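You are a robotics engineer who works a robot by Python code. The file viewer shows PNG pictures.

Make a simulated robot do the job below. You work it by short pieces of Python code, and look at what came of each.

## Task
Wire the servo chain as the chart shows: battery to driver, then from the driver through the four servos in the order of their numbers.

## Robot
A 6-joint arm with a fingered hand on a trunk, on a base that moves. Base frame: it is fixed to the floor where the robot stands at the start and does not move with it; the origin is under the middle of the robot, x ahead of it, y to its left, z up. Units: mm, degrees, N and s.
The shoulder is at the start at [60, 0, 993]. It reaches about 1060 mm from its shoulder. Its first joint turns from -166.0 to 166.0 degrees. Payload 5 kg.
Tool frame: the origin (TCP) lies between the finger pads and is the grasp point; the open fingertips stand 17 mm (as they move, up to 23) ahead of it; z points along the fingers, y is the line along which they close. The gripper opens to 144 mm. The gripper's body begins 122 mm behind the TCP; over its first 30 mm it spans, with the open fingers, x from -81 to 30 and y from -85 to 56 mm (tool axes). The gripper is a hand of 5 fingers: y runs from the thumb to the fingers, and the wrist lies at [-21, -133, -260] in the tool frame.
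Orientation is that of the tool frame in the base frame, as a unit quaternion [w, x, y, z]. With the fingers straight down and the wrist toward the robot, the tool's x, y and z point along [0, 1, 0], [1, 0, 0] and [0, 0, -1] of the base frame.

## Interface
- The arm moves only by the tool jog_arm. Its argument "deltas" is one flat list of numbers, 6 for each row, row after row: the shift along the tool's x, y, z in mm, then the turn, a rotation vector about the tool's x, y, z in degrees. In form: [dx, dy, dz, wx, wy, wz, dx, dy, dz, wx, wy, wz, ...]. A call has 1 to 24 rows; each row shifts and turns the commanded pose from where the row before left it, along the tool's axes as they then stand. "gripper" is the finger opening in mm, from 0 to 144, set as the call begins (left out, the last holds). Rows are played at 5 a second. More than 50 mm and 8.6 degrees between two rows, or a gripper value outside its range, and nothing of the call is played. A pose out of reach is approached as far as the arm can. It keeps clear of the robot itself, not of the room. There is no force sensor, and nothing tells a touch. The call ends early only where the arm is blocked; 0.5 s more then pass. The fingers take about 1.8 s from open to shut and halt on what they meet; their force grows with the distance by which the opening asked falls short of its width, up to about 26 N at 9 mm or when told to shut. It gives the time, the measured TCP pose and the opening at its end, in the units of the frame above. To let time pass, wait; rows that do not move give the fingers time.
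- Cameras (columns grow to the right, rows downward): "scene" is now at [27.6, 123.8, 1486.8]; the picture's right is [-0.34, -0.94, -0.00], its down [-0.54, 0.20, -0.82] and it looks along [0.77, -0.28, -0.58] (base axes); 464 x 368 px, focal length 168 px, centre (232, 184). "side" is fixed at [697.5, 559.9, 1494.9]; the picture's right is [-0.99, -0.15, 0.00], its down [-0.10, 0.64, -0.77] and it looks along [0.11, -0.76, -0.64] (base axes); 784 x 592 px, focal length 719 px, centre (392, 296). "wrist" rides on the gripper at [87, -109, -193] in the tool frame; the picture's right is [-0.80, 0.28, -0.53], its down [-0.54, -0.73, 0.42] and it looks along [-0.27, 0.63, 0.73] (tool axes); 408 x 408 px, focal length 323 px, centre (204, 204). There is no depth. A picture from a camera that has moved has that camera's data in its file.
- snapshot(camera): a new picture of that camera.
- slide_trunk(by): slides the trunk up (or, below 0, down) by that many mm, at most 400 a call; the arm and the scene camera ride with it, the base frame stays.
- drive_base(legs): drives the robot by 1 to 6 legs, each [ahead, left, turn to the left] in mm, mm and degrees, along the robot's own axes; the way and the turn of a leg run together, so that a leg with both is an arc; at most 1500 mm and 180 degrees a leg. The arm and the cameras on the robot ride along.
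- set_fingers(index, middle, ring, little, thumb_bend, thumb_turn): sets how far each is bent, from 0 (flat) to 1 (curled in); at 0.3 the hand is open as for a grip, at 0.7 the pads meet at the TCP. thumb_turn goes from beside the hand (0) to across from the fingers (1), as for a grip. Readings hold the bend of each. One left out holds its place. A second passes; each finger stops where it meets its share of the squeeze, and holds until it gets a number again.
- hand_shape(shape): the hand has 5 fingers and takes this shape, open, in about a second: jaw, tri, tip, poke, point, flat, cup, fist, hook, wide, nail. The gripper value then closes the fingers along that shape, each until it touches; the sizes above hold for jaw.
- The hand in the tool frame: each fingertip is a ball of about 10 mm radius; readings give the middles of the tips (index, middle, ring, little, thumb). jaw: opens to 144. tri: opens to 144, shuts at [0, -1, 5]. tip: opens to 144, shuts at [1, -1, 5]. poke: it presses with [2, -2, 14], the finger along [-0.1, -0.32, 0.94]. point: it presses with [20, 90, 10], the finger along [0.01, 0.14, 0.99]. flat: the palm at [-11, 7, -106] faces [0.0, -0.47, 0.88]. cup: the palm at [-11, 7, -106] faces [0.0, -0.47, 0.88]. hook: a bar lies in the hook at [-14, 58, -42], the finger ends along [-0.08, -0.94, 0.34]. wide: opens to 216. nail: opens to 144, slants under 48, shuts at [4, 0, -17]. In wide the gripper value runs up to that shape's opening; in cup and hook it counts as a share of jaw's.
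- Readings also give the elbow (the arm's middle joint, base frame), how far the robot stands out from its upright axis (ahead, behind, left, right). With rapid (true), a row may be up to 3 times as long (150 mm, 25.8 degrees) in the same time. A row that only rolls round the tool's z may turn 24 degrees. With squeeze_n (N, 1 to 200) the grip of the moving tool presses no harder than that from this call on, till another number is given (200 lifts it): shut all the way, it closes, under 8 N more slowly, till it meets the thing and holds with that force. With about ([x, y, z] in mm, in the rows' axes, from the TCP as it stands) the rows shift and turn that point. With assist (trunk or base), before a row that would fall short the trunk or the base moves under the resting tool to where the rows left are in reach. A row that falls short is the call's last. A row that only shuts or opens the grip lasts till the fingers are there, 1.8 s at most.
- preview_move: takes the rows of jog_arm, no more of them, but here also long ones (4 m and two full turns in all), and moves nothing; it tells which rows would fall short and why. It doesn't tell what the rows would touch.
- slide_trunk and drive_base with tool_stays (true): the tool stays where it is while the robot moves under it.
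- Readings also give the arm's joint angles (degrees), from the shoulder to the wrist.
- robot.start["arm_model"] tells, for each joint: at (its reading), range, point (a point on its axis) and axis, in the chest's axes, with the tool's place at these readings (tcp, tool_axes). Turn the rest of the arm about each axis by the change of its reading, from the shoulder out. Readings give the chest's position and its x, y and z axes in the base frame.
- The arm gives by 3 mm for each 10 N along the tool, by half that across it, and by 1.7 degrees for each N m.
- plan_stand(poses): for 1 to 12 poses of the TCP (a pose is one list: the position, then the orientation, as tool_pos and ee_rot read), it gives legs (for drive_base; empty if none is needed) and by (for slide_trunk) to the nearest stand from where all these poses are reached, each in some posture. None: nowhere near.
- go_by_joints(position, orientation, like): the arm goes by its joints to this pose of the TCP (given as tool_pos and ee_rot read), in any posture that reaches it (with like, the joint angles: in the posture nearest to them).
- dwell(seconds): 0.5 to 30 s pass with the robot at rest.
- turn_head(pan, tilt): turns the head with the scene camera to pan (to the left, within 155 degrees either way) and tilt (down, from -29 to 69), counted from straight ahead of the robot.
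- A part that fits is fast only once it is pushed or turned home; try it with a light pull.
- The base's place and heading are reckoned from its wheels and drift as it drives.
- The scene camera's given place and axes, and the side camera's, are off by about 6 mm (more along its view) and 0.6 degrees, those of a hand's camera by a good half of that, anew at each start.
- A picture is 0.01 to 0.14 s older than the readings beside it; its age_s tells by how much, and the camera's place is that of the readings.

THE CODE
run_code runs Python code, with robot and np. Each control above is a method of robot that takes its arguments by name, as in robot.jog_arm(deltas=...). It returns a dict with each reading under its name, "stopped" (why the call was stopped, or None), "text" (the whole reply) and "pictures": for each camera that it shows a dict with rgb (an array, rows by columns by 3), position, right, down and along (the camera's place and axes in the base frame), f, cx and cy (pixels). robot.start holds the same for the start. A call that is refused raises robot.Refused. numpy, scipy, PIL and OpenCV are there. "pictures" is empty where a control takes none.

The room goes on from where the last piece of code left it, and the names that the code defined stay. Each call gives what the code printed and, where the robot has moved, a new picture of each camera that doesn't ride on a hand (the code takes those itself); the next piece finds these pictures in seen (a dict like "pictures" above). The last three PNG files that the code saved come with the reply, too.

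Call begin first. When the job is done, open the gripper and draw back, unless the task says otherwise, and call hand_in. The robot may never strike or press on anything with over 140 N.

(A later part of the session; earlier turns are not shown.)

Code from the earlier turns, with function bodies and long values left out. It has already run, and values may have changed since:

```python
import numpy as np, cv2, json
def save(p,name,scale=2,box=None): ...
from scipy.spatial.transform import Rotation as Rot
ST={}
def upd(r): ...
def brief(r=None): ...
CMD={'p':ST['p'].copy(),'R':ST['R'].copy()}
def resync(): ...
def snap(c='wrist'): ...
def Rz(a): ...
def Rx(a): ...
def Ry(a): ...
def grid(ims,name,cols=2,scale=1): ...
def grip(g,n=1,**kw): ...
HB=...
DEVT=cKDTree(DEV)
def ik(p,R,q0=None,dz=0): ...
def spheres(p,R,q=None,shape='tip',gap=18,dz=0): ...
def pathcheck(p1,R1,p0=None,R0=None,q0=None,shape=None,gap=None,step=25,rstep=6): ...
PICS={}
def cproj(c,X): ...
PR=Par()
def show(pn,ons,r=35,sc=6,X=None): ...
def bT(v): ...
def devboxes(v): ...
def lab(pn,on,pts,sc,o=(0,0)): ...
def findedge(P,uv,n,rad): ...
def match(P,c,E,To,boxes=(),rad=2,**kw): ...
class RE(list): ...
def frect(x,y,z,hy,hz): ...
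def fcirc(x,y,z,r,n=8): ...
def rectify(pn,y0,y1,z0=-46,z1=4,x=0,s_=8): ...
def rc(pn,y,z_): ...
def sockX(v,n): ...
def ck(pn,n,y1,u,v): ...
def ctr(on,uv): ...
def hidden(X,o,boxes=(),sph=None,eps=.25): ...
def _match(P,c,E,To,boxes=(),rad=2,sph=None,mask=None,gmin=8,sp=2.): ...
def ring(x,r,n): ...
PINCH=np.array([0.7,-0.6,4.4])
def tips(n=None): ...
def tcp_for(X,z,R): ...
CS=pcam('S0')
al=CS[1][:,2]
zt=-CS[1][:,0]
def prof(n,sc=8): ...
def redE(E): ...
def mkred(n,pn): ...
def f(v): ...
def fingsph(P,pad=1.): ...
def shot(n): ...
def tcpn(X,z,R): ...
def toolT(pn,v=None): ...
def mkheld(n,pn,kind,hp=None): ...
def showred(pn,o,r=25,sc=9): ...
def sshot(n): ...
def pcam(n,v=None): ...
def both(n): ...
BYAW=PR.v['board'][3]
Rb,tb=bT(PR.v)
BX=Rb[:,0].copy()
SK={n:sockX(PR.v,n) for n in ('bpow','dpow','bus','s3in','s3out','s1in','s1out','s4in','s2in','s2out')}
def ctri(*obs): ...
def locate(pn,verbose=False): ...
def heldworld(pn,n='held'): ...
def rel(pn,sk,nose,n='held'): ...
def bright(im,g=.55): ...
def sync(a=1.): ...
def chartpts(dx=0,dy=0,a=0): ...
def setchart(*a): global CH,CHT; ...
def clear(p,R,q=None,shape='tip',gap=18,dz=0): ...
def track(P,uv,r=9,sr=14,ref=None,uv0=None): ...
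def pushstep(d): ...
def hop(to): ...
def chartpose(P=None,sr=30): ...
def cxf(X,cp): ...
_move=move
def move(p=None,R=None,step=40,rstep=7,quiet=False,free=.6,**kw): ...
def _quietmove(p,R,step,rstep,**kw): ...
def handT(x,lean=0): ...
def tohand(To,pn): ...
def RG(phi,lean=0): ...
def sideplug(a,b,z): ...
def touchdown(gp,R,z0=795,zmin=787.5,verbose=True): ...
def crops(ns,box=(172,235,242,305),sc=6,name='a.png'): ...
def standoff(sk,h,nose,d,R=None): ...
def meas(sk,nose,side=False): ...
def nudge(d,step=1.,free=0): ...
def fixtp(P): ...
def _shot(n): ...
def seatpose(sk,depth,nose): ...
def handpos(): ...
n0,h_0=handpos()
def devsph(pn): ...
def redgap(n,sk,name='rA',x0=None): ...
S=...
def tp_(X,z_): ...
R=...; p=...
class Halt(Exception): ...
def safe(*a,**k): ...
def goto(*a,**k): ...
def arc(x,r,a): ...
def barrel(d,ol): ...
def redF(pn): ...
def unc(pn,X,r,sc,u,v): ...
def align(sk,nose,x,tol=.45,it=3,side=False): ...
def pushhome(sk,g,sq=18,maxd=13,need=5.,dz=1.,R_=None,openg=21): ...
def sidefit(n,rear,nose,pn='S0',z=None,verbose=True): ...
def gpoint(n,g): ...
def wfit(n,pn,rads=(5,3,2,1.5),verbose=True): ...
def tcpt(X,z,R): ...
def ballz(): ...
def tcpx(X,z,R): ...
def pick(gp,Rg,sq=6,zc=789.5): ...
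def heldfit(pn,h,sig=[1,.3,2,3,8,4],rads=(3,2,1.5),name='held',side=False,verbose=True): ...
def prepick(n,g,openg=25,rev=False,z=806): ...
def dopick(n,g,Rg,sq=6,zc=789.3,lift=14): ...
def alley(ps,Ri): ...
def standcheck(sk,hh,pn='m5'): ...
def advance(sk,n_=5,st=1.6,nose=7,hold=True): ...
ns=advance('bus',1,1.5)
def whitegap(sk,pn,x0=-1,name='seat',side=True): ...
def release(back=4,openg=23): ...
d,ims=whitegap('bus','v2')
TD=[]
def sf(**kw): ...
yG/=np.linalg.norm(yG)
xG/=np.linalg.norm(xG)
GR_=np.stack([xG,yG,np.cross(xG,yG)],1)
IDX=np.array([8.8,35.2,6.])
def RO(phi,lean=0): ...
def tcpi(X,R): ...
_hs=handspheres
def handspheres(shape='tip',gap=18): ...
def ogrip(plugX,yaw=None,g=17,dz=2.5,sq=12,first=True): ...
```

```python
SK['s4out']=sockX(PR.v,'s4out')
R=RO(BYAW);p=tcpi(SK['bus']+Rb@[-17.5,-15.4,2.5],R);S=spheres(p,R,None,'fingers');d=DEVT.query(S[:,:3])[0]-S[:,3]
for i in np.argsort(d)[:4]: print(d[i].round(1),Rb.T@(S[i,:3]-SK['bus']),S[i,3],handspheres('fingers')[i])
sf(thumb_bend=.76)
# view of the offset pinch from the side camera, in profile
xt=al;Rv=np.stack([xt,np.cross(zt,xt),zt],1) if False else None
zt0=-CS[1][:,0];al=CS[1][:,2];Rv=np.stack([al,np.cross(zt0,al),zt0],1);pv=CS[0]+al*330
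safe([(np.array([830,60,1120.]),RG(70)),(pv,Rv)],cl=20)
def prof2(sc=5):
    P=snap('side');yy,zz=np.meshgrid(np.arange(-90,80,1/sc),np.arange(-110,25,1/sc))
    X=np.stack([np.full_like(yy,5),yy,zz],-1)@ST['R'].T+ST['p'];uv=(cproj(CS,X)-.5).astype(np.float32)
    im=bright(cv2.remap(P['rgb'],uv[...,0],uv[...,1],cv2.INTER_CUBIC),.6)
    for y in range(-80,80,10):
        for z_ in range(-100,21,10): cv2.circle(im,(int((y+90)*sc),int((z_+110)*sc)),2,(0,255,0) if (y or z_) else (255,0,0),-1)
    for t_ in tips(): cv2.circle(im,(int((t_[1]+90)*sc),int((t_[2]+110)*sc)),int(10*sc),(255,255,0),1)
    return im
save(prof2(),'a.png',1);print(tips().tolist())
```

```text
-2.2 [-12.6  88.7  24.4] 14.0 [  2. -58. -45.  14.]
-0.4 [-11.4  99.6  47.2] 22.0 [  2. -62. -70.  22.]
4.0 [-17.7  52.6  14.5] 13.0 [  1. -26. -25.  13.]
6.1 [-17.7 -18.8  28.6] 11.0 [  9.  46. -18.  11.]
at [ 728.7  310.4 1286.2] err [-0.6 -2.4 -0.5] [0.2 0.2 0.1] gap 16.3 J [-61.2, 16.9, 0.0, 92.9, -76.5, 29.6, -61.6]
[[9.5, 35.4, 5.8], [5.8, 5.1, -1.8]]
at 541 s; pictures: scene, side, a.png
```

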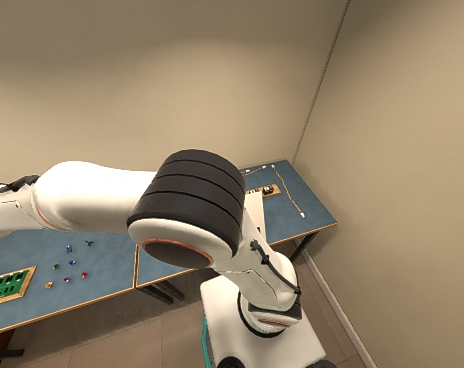

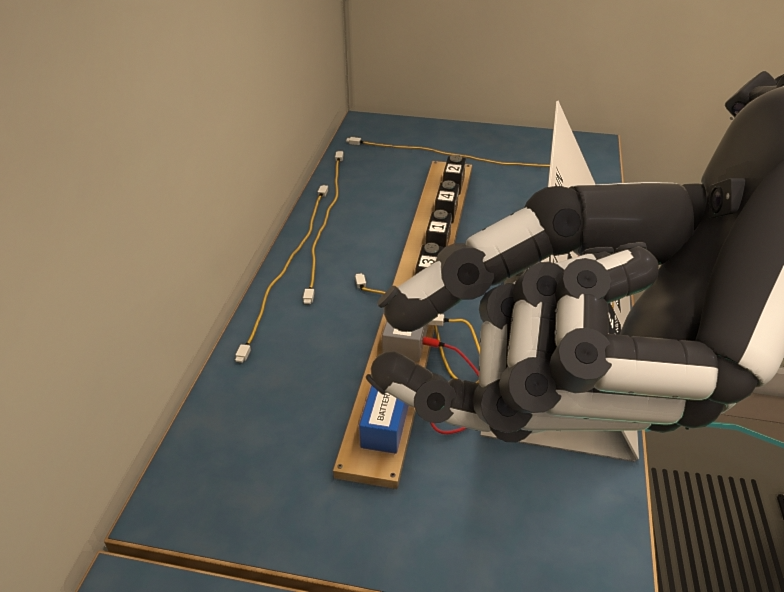

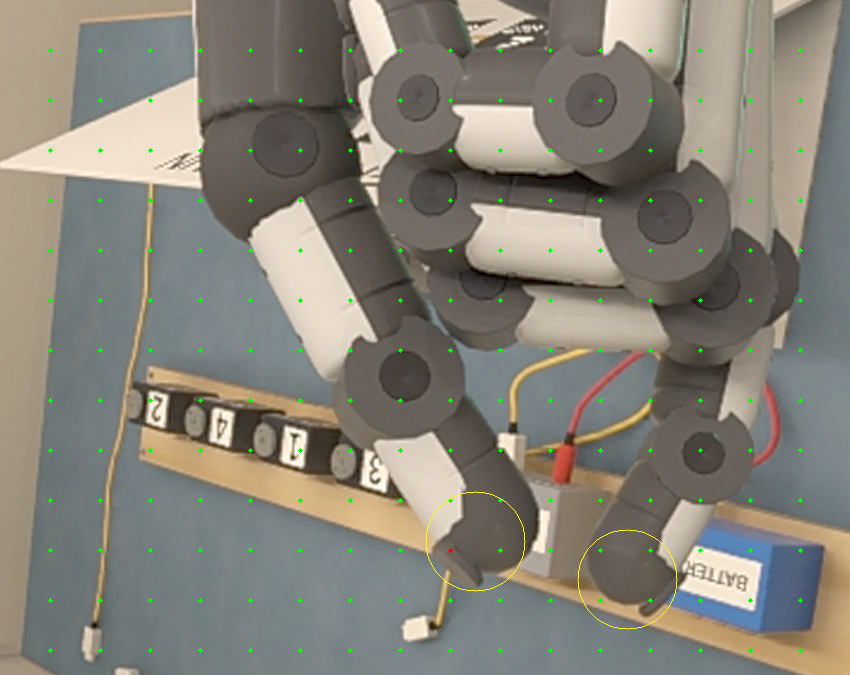

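```python
HB2=[h for h in HB if h not in [(2,-62,-70,22),(0,-50,-100,26),(2,-58,-45,14)]]
def handspheres(shape='tip',gap=18):
    if shape!='fingers': return _hs(shape,gap)
    return np.array(HB2+[(9,36,6,9.5),(9,49,-16,11),(8,58,-42,12),(2,-8,2,10.5),(5,7,-3,10.5),(3,-16,-30,13),(2,-28,-54,14),(1,-38,-77,18),(0,-38,-105,24)],float)
sf(thumb_bend=.70)
safe([(np.array([830,60,1120.]),RG(70)),(np.array([800,-170,960.]),RO(BYAW,5))],cl=15)
ogrip(SK['bus']-BX*.3)
n0,h_0=handpos();ns=[n0]
for i in range(4):
    nudge([1.5,0,0],1);n,h_=handpos();ns.append(n);print('  cmd',1.5*(i+1),'hand',np.round(h_-h_0,2),tips().tolist())
crops([ns[0],ns[2],ns[4]],(150,200,250,300),5)
```

```text
at [ 797.1 -169.2  960.2] err [-2.9  0.8  0.2] [ 0.1  0.  -0.2] gap 32.3 J [-26.5, 54.1, 0.0, 67.2, -81.0, 121.5, 90.6]
at [ 736.3 -181.   832.2] err [-0.7 -0.6 -0.8] [ 0.   0.3 -0.2] gap 32.3 J [-29.0, 56.6, 0.0, 84.2, -69.6, 98.5, 119.9]
ogrip [0.56, 0.93, 0.95, 0.96, 0.73, 1.0] [[9.5, 35.4, 5.8], [-0.4, -5.7, 3.1]] 42.4
  cmd 1.5 hand [ 0.8 -0.4 -0.1] [[9.5, 35.4, 5.8], [-0.4, -5.7, 3.1]]
  cmd 3.0 hand [ 1.9 -0.1 -0.2] [[9.5, 35.4, 5.8], [-1.8, -5.9, 3.0]]
  cmd 4.5 hand [ 2.7 -0.1 -0.2] [[9.5, 35.4, 5.8], [-1.8, -5.9, 3.0]]
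  cmd 6.0 hand [ 4.  -0.1 -0.1] [[9.5, 35.4, 5.8], [-0.9, -4.9, 3.3]]
at 562 s; pictures: scene, side, a.png
```

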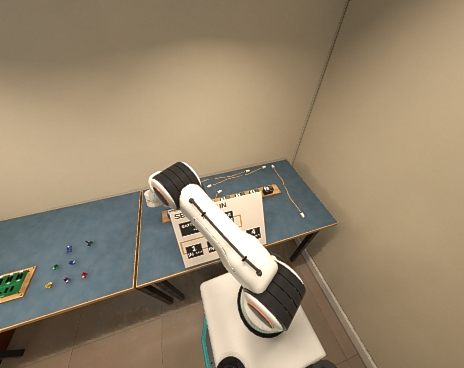

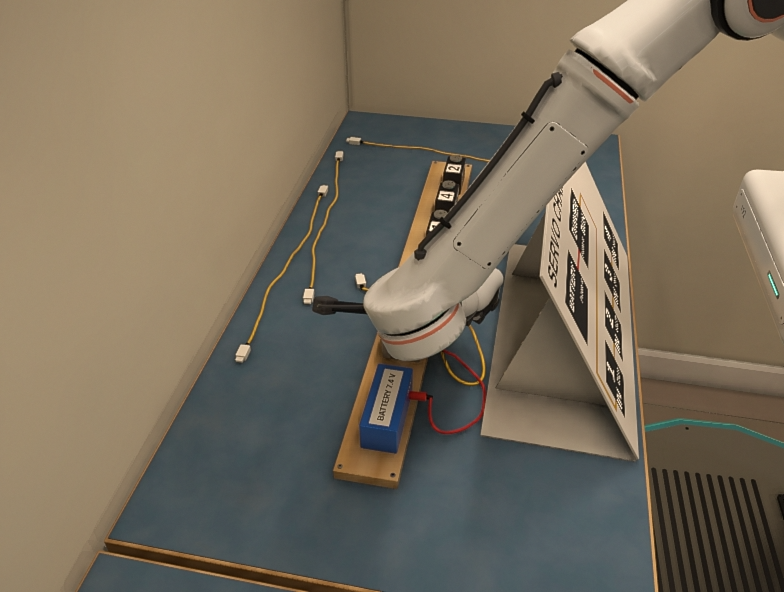

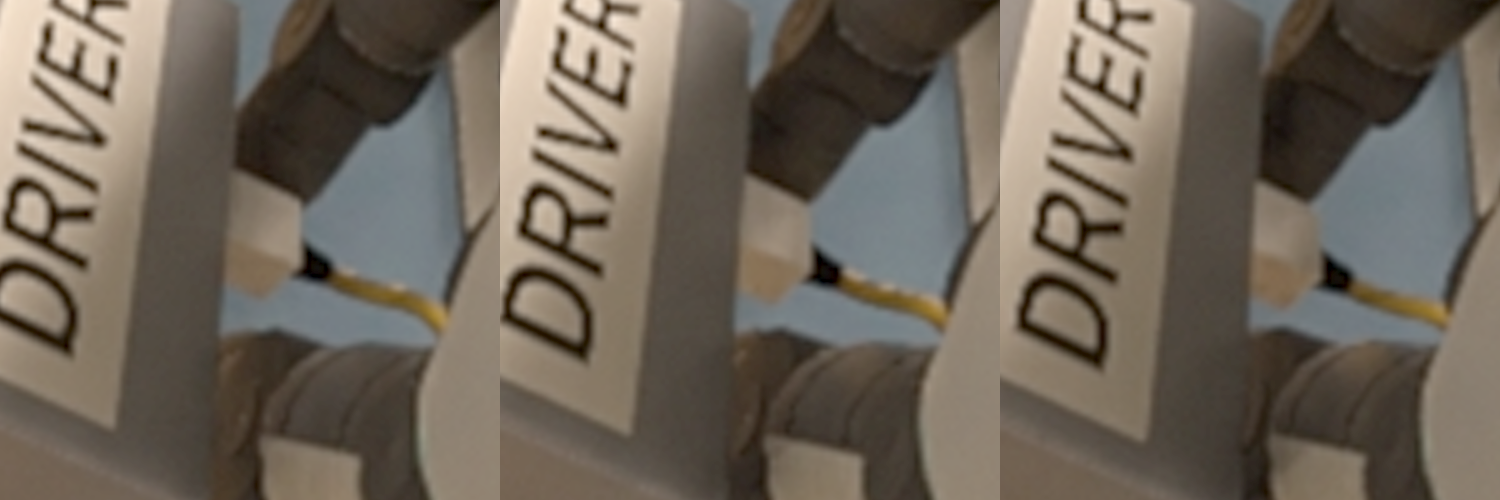

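```python
nudge([-7,-1.5,0],2);nudge([0,0,22],4);nudge([-8,0,12],6,free=.6)
sf(thumb_bend=.735)
safe([(SK['bus']+Rb@[-45,10,25],RG(BYAW))],cl=5)
both('v3');locate('v3');PICS['v3']['sph']=None
d,ims=whitegap('bus','v3',0);o=redgap('v3','dpow','rA',.01);ims.append(bright(showred(*o,r=36,sc=6)));grid(ims,'a.png',3)
```

```text
at [ 713.4 -186.2  841.1] err [-0.2  1.4 -1. ] [0.  0.  0.2] gap 34.4 J [-24.5, 40.9, 0.0, 104.2, -57.6, 70.7, 124.6]
   bus shoulder [-0.3, 0.07, -0.03] yaw,pitch,roll [0.7, 0.1, -0.8]
    v3 shoulder [-0.79, 0.05, -0.01] yaw,pitch [-4.2, -2.6]
at 568 s; pictures: scene, side, a.png
```

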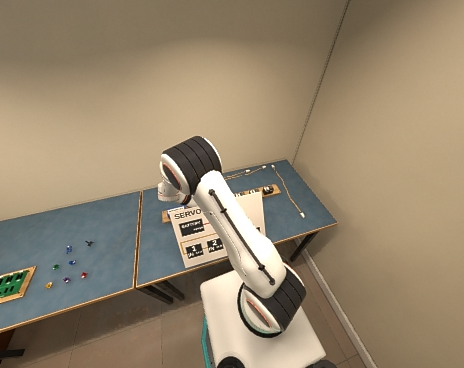

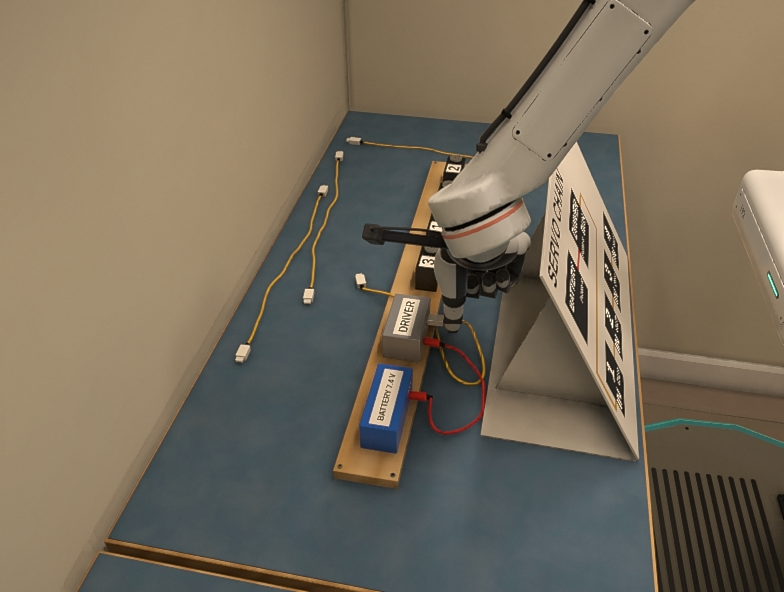

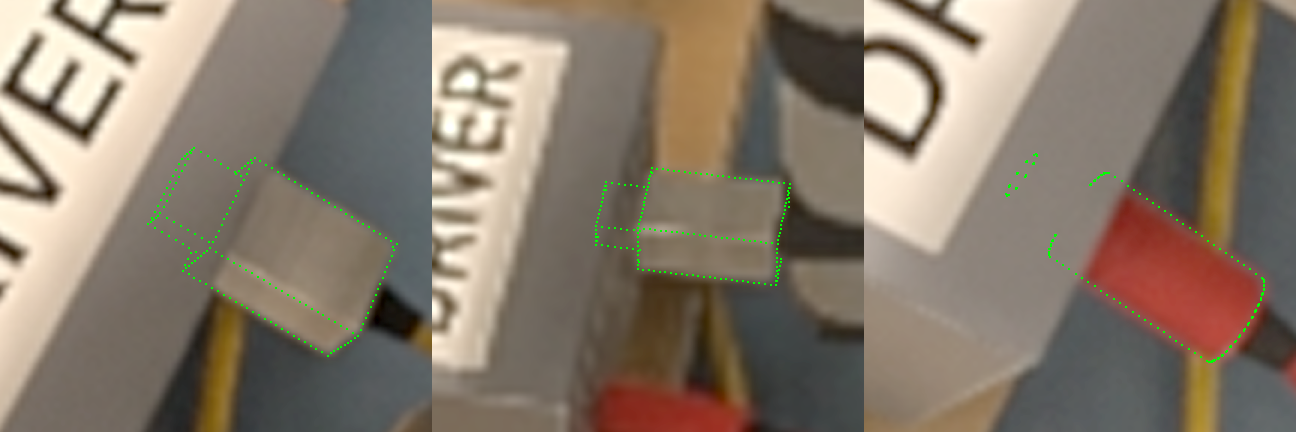

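```python
nudge([8,0,25],10,free=.6)
upd(robot.hand_shape(shape='tip')) if False else None
move(CMD['p']+[25,0,40],RG(BYAW,8),quiet=True)
upd(robot.hand_shape(shape='tip'));grip(15)
def bootpress(sk,x0=0,back=30.,sq=16,steps=5,dy=0,dz=0,enter=True):
    R=RG(BYAW);g=SK[sk]+Rb@[x0-back,dy,dz];p=g-R@PINCH
    if enter: safe([(p+[3,0,40],RG(BYAW,4)),(p+[0,0,16],R)],cl=4,step=20)
    move(p+[0,0,15],R,quiet=True);move(p,R,step=4,quiet=True,free=.3)
    grip(0,n=3,squeeze_n=sq);print('gap',ST['r']['finger_gap'],tips().tolist())
    n0,h_0=handpos();ns=[n0]
    for i in range(steps):
        nudge([1.5,0,0],1);n,h_=handpos();ns.append(n);print('  cmd',1.5*(i+1),'hand',np.round(h_-h_0,2),'gap',ST['r']['finger_gap'])
    return ns
ns=bootpress('bus',-.3,steps=6)
crops([ns[0],ns[2],ns[4],ns[6]],(150,220,250,320),4)
```

```text
at [ 726.  -199.2  838. ] err [-1.  -0.2  0.6] [ 0.  0. -0.] gap 15.6 J [-22.7, 42.0, 0.0, 102.8, -58.3, 70.2, 123.9]
gap 0.2 [[2.4, 9.5, 7.0], [-0.1, -10.0, 4.7]]
  cmd 1.5 hand [ 0.3 -0.3 -0.4] gap 0.2
  cmd 3.0 hand [ 0.5 -0.6 -0.7] gap 0.2
  cmd 4.5 hand [ 0.6 -0.7 -0.4] gap 0.2
at [ 726.9 -200.7  821.6] err [-5.9 -1.5 -0.2] [-0.1  0.3 -0.1] gap 0.2 J [-22.5, 44.6, 0.0, 101.5, -58.2, 69.4, 124.7]

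  cmd 6.0 hand [ 1.2 -0.8 -0.5] gap 0.2
at [ 727.4 -200.1  819.7] err [-6.9 -0.8 -2.1] [-0.2  0.5 -0.4] gap 0.2 J [-22.4, 44.8, 0.0, 101.2, -58.2, 69.6, 124.6]

  cmd 7.5 hand [ 1.6 -0.9 -1.1] gap 0.2
at [ 728.5 -199.6  819.4] err [-7.3 -0.3 -2.4] [-0.1  0.5 -0.4] gap 0.2 J [-22.4, 45.0, 0.0, 101.0, -58.2, 69.7, 124.5]

  cmd 9.0 hand [ 2.1 -0.9 -1.7] gap 0.2
at 583 s; pictures: scene, side, a.png
```

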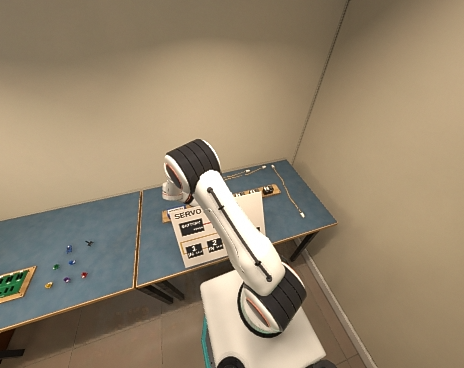

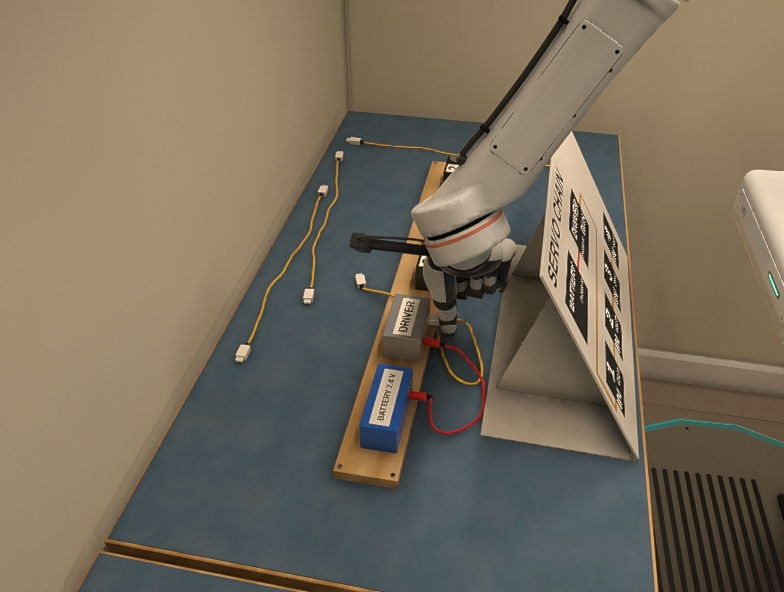

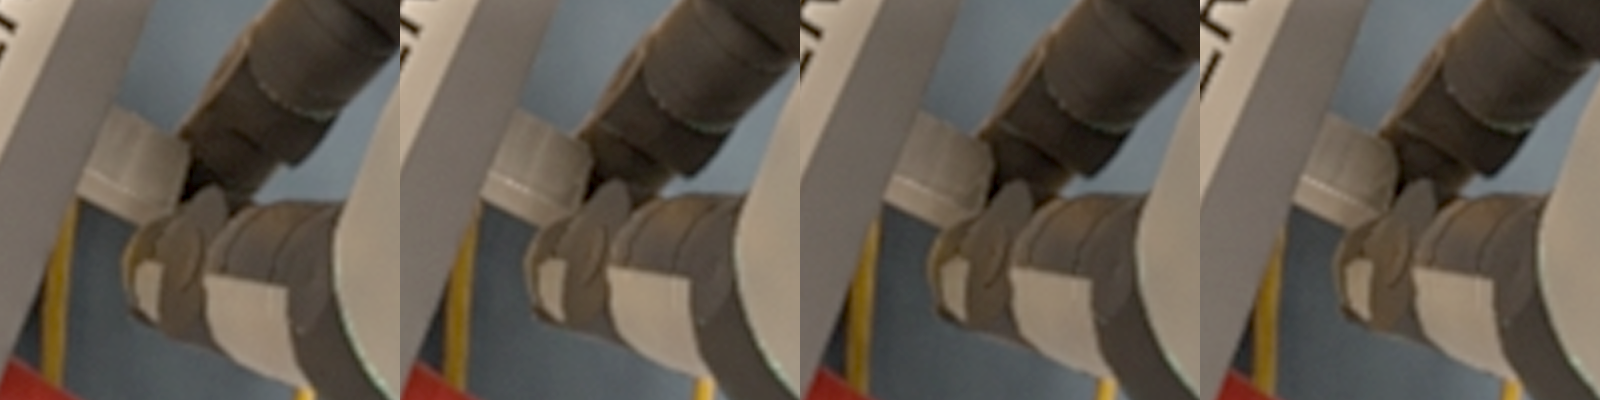

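```python
def bootrelease(back):
    nudge([-back,0,0],1.5);grip(14,n=2);nudge([-3,0,20],5,free=.5);nudge([-10,0,6],6,free=.6)
bootrelease(8)
both('v3');locate('v3');d,ims=whitegap('bus','v3',0)
ns=bootpress('dpow',0,back=30.5,steps=5,dz=-.5)
bootrelease(6)
both('v4');locate('v4');o=redgap('v4','dpow','rA',.01);ims.append(bright(showred(*o,r=36,sc=6)));grid(ims,'a.png',3)
```

```text
bus shoulder [-0.12, 0.01, 0.02] yaw,pitch,roll [3.3, 1.5, -0.8]
at [ 730.7 -155.3  836.9] err [ 1.4 -0.3  0. ] [ 0.2  0.3 -0.1] gap 14.1 J [-26.5, 44.3, 0.0, 98.2, -56.3, 74.2, 122.7]
gap 0.1 [[1.6, 8.9, 5.4], [-0.7, -12.8, 4.1]]
  cmd 1.5 hand [ 0.4 -0.1 -0.1] gap 0.1
  cmd 3.0 hand [ 0.7 -0.4  0.1] gap 0.1
  cmd 4.5 hand [ 1.3 -0.2 -0.3] gap 0.1
  cmd 6.0 hand [ 2.  -0.2 -0.2] gap 0.1
  cmd 7.5 hand [ 2.7 -0.3 -0.3] gap 0.1
    v4 shoulder [0.49, 0.08, -0.05] yaw,pitch [2.6, -2.1]
at 602 s; pictures: scene, side, a.png
```

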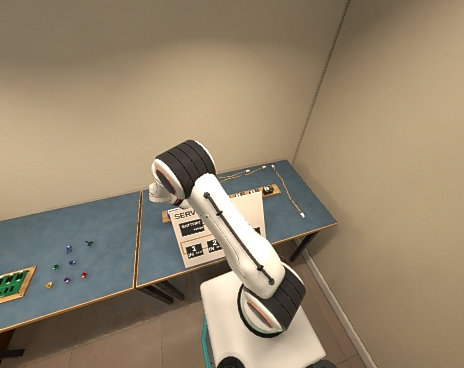

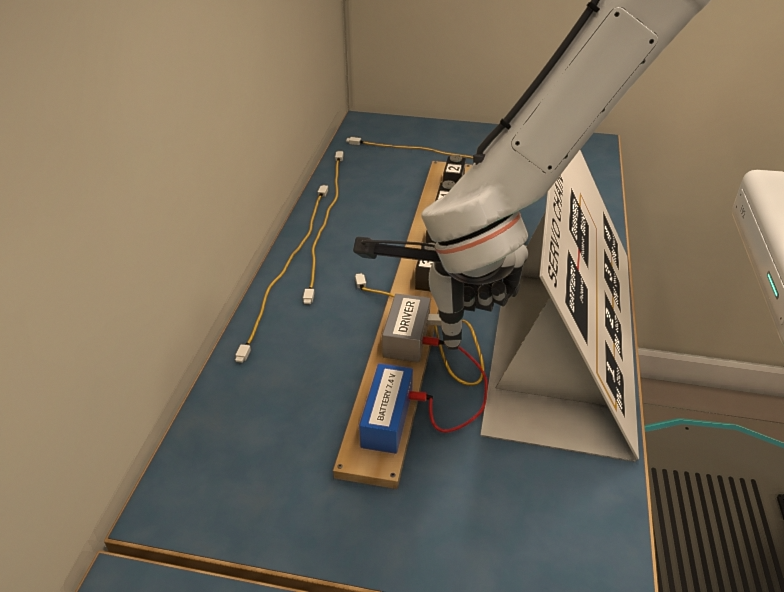

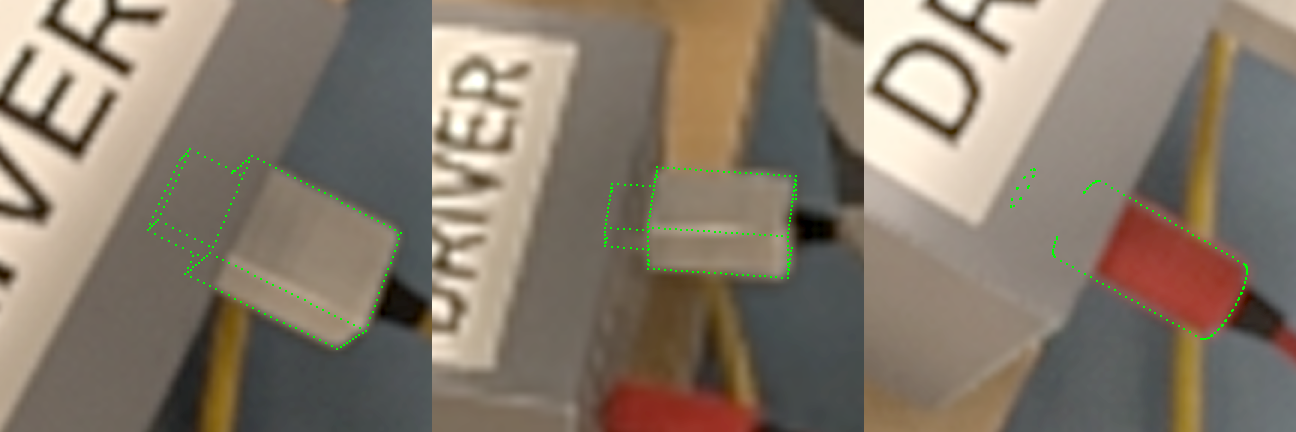

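```python
safe([(CMD['p']+[25,0,60],RG(BYAW,10)),(np.array([850,-250,910.]),RG(40)),(np.array([880,-330,850.]),RG(100))],cl=6)
upd(robot.hand_shape(shape='nail'));grip(25)
sidefit('y1B',(362,287),(359,274),'Sv4')
shot('w1');wfit('y1B','w1');print(PR.v['y1B']);save(bright(show('w1',['y1B'],60,4),.8),'a.png',1)
for R in (RG(PR.v['y1B'][3]+180),RG(150),RG(170)):
    p=tcpx(gpoint('y1B',11),791,R);q,e=ik(p,R);print(clear(p,R,q,'nail',25),q)
```

```text
at [ 873.2 -309.4  865.8] err [-6.8 20.6 15.8] [ -0.3   0.4 -16.5] gap 14.7 J [4.5, 37.0, 0.0, 106.3, -100.6, 1.5, 101.1]
y1B [ 880.1 -323.2  784.4  -73.6   -0.    -0. ]
  y1B @ w1 [ 879.9 -322.2  784.4  -72.1   -0.    -0. ]
[ 879.9 -322.2  784.4  -72.1   -0.    -0. ]
{'chart': 51, 'dev': 2, 'table': 1, 'wall': 96, 'rwall': 467} [ 11.   51.8   0.   96.8 -78.4 -19.9  64.1]
{'chart': 85, 'dev': 32, 'table': 1, 'wall': 77, 'rwall': 408} [  15.3   61.5    0.    76.  -111.9  -54.    78.9]
{'chart': 90, 'dev': 53, 'table': 1, 'wall': 83, 'rwall': 403} [  14.8   68.5    0.    61.8 -116.8  -72.5   79.9]
at 611 s; pictures: scene, side, a.png
```

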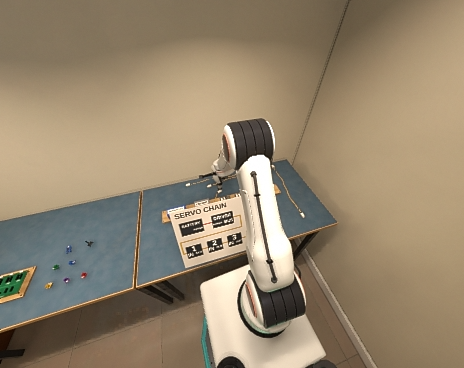

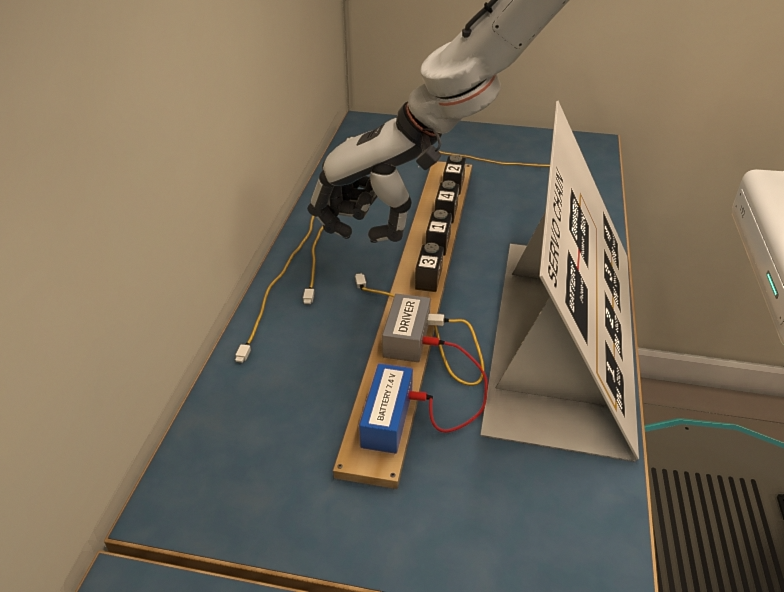

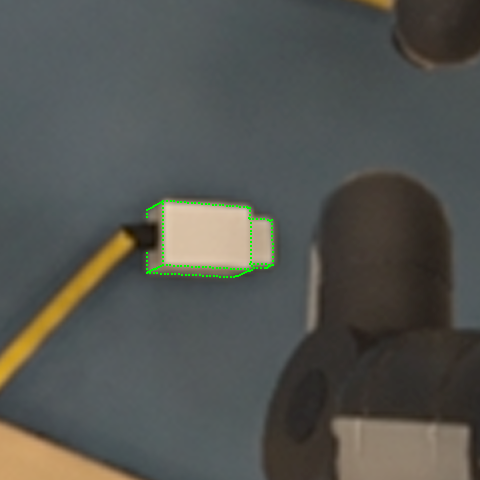

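```python
def move(p=None,R=None,step=40,rstep=7,quiet=False,free=.6,**kw):
    import io,contextlib
    b=io.StringIO()
    with contextlib.redirect_stdout(b): ok=_move(p,R,step,rstep,False,**kw)
    e=np.linalg.norm(ST['p']-CMD['p']);er=np.degrees(np.linalg.norm(Rot.from_matrix(ST['R']@CMD['R'].T).as_rotvec()))
    if not ok or e>(9 if free else 12) or er>3:
        print(b.getvalue(),ST['r']['text'][:300]);resync();raise Halt('short')
    if not quiet: print(b.getvalue(),end='')
    if free: sync(free)
    return True
def okm(m,cl=15,tab=None,dev=None):
    return m['chart']>=cl and m['wall']>=cl and m['rwall']>=cl and m['dev']>=(cl if dev is None else dev) and m['table']>=(cl if tab is None else tab) and m['err']<1 and m['jump']<25 and m['j6']>=J6MIN[0]
J6MIN=[9]
def slerp(Ra,Rb_,t): return Ra@Rot.from_rotvec(t*Rot.from_matrix(Ra.T@Rb_).as_rotvec()).as_matrix()
def tryc(c_,cl,tab,dev):
    p_=R_=q=None
    for pp,RR in c_:
        m,q=pathcheck(pp,RR,p_,R_,q);p_,R_=pp,RR
        if not okm(m,cl,tab,dev): return False,m,q
    return True,m,q
def route(poses,cl=10,tab=None,dev=None,**kw):
    # follows poses; where a leg fails, tries tilted via-poses
    done=[];q=None
    for p,R in poses:
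        p=np.array(p,float);p0,R0=done[-1] if done else (CMD['p'],CMD['R'])
        opts=[[(p,R)]]
        for tx,ty in ((20,0),(-20,0),(0,20),(0,-20),(35,0),(-35,0)):
            for up in (0,50):
                opts.append([((p0+p)/2+[0,0,up],slerp(R0,R,.5)@Rx(tx)@Ry(ty)),(p,R)])
        for o_ in opts:
            pp,RR,qq,good=p0,R0,q,True
            for a,b in o_:
                m,qq=pathcheck(a,b,pp,RR,qq);pp,RR=a,b
                if not okm(m,cl,tab,dev): good=False;break
            if o_ is opts[0]: m0=(m,qq)
            if good: done+=o_;q=qq;break
        else: print('no route to',p,m0);raise Halt('route')
    for i,(p,R) in enumerate(done): move(p,R,quiet=i<len(done)-1,**kw)
r=upd(robot.jog_arm(deltas=[0.]*12));resync();brief()
move(CMD['p']+[0,0,25],CMD['R']@Rx(14),rstep=3,step=10);move()
```

```text
t 611.7 pos [873.0, -309.7, 866.0] q [-0.001, 0.746, 0.666, -0.004] gap 25.3 J [4.6, 37.0, 0.0, 106.3, -100.4, 1.5, 100.9] chest [159.9, -268.9, 1176.0]
at [ 873.  -309.7  866. ] err [  0.   0. -25.] [ -1.6 -13.9   0.1] gap 25.3 J [4.6, 37.0, 0.0, 106.3, -100.5, 1.5, 100.9]
 t: 612.0
tool_pos: [873.0, -309.7, 866.0]
ee_rot: [-0.001, 0.746, 0.666, -0.004]
finger_gap: 25.3
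shape: nail
bend: [0.72, 0.93, 0.95, 0.96, 0.48, 1.0]
fingertips: [[3.6, 23.1, -16.6], [-13.0, -5.1, -67.5], [-35.5, -10.5, -78.1], [-50.6, -11.9, -88.2], [3.3, -23.0, -18.2]]
joint angles: [4.6, 37.0, 
Traceback (most recent call last):
  File "code107", line 40, in <module>
    move(CMD['p']+[0,0,25],CMD['R']@Rx(14),rstep=3,step=10);move()
    ~~~~^^^^^^^^^^^^^^^^^^^^^^^^^^^^^^^^^^^^^^^^^^^^^^^^^^^
  File "code107", line 7, in move
    print(b.getvalue(),ST['r']['text'][:300]);resync();raise Halt('short')
                                                       ^^^^^^^^^^^^^^^^^^^
Halt: short
at 612 s; pictures: scene, side
```

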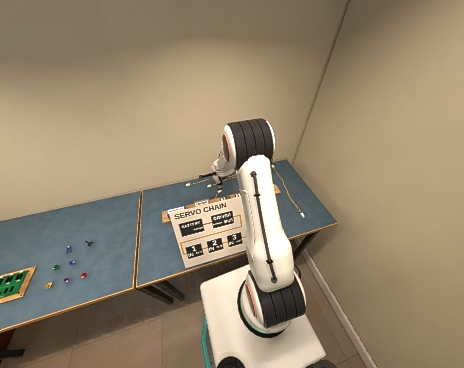

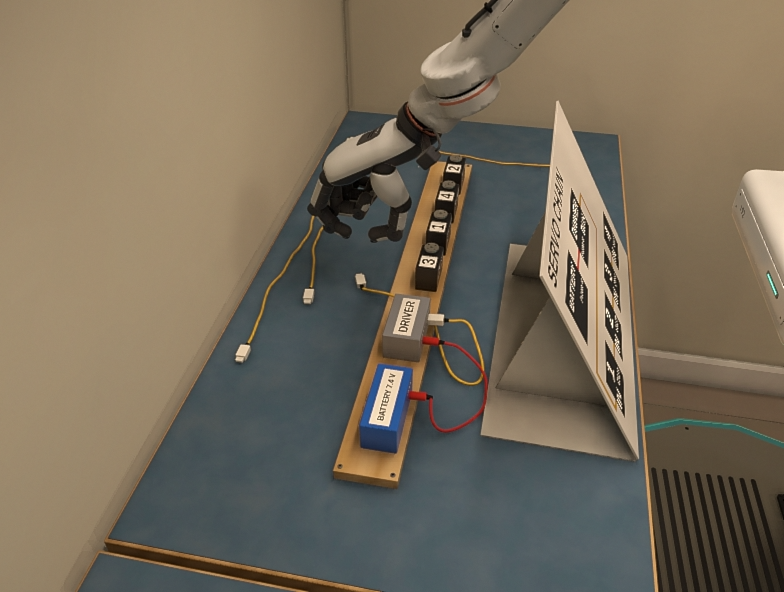

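```python
print(ST['r']['text'][300:])
for d in ([0,0,0,0,0,-5],[0,0,0,0,0,5],[0,0,0,5,0,0],[0,0,0,-5,0,0],[0,0,-10,0,0,0]):
    print(d,robot.preview_move(deltas=[float(x) for x in d])['text'][:260].split('fingertips')[0])
```

```text
0.0, 106.3, -100.5, 1.5, 100.9]
elbow: [461.5, -286.2, 1434.2]
out of reach, approached as far as the arm can: row 1 (row 1: the arm can't take that pose from this posture; short by 5.0 mm and 3.0 degrees)
joints allow a turn about the tool's z of: [140.0, -130.0]
trunk travel left (down, up): [-585.0, 5.0]
robot x, y, heading: [159.9, -270.5, -0.1]
stands out: [798.0, 319.0, 319.0, 319.0]
chest position: [159.9, -268.9, 1176.0]
chest axes: [[1.0, -0.0043, -0.0014], [0.0043, 1.0, -0.0003], [0.0014, 0.0003, 1.0]]
head pan, tilt: [-20.0, 48.0]
[0, 0, 0, 0, 0, -5] every row is in reach

[0, 0, 0, 0, 0, 5] every row is in reach

[0, 0, 0, 5, 0, 0] would fall short: row 1 (row 1: the arm can't take that pose from this posture; short by 0.0 mm and 5.0 degrees; another posture of the arm reaches the last pose; with assist the robot looks for a place from which the rows are in reach)

[0, 0, 0, -5, 0, 0] would fall short: row 1 (row 1: the arm can't take that pose from this posture; short by 0.0 mm and 5.0 degrees; another posture of the arm reaches the last pose; with assist the robot looks for a place from which the rows are in reach)

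[0, 0, -10, 0, 0, 0] every row is in reach
at 612 s; pictures: scene, side
```

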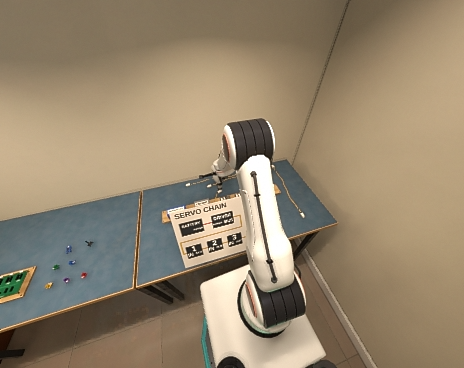

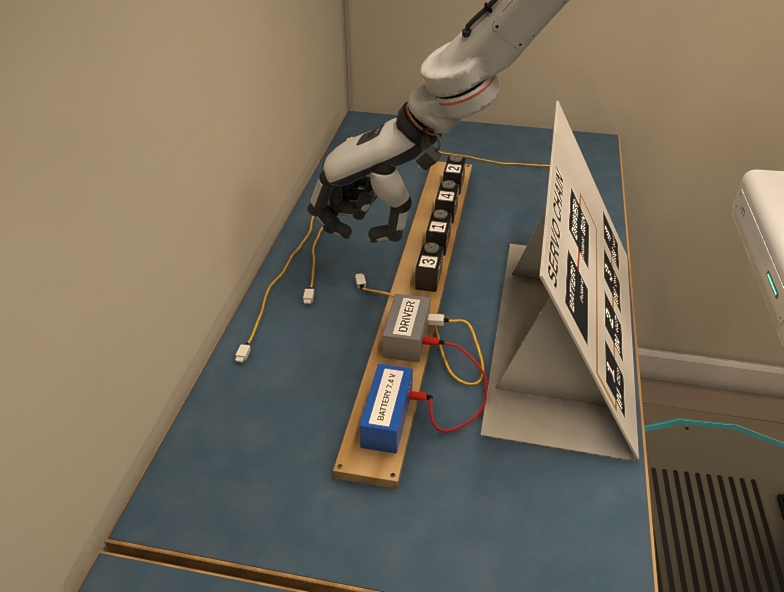

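```python
both('n0')
from PIL import Image
Image.fromarray(PICS['Sn0']['rgb']).resize((1568,1184),Image.BICUBIC).save('a.png')
Image.fromarray(PICS['n0']['rgb']).resize((816,816),Image.BICUBIC).save('b.png')
print(ST['r']['text'])
```

```text
t: 612.0
tool_pos: [873.0, -309.7, 866.0]
ee_rot: [-0.001, 0.746, 0.666, -0.004]
finger_gap: 25.3
shape: nail
bend: [0.72, 0.93, 0.95, 0.96, 0.48, 1.0]
fingertips: [[3.6, 23.1, -16.6], [-13.0, -5.1, -67.5], [-35.5, -10.5, -78.1], [-50.6, -11.9, -88.2], [3.3, -23.0, -18.2]]
joint angles: [4.6, 37.0, 0.0, 106.3, -100.5, 1.5, 100.9]
elbow: [461.5, -286.2, 1434.2]
out of reach, approached as far as the arm can: row 1 (row 1: the arm can't take that pose from this posture; short by 5.0 mm and 3.0 degrees)
joints allow a turn about the tool's z of: [140.0, -130.0]
trunk travel left (down, up): [-585.0, 5.0]
robot x, y, heading: [159.9, -270.5, -0.1]
stands out: [798.0, 319.0, 319.0, 319.0]
chest position: [159.9, -268.9, 1176.0]
chest axes: [[1.0, -0.0043, -0.0014], [0.0043, 1.0, -0.0003], [0.0014, 0.0003, 1.0]]
head pan, tilt: [-20.0, 48.0]
at 612 s; pictures: a.png, b.png
```

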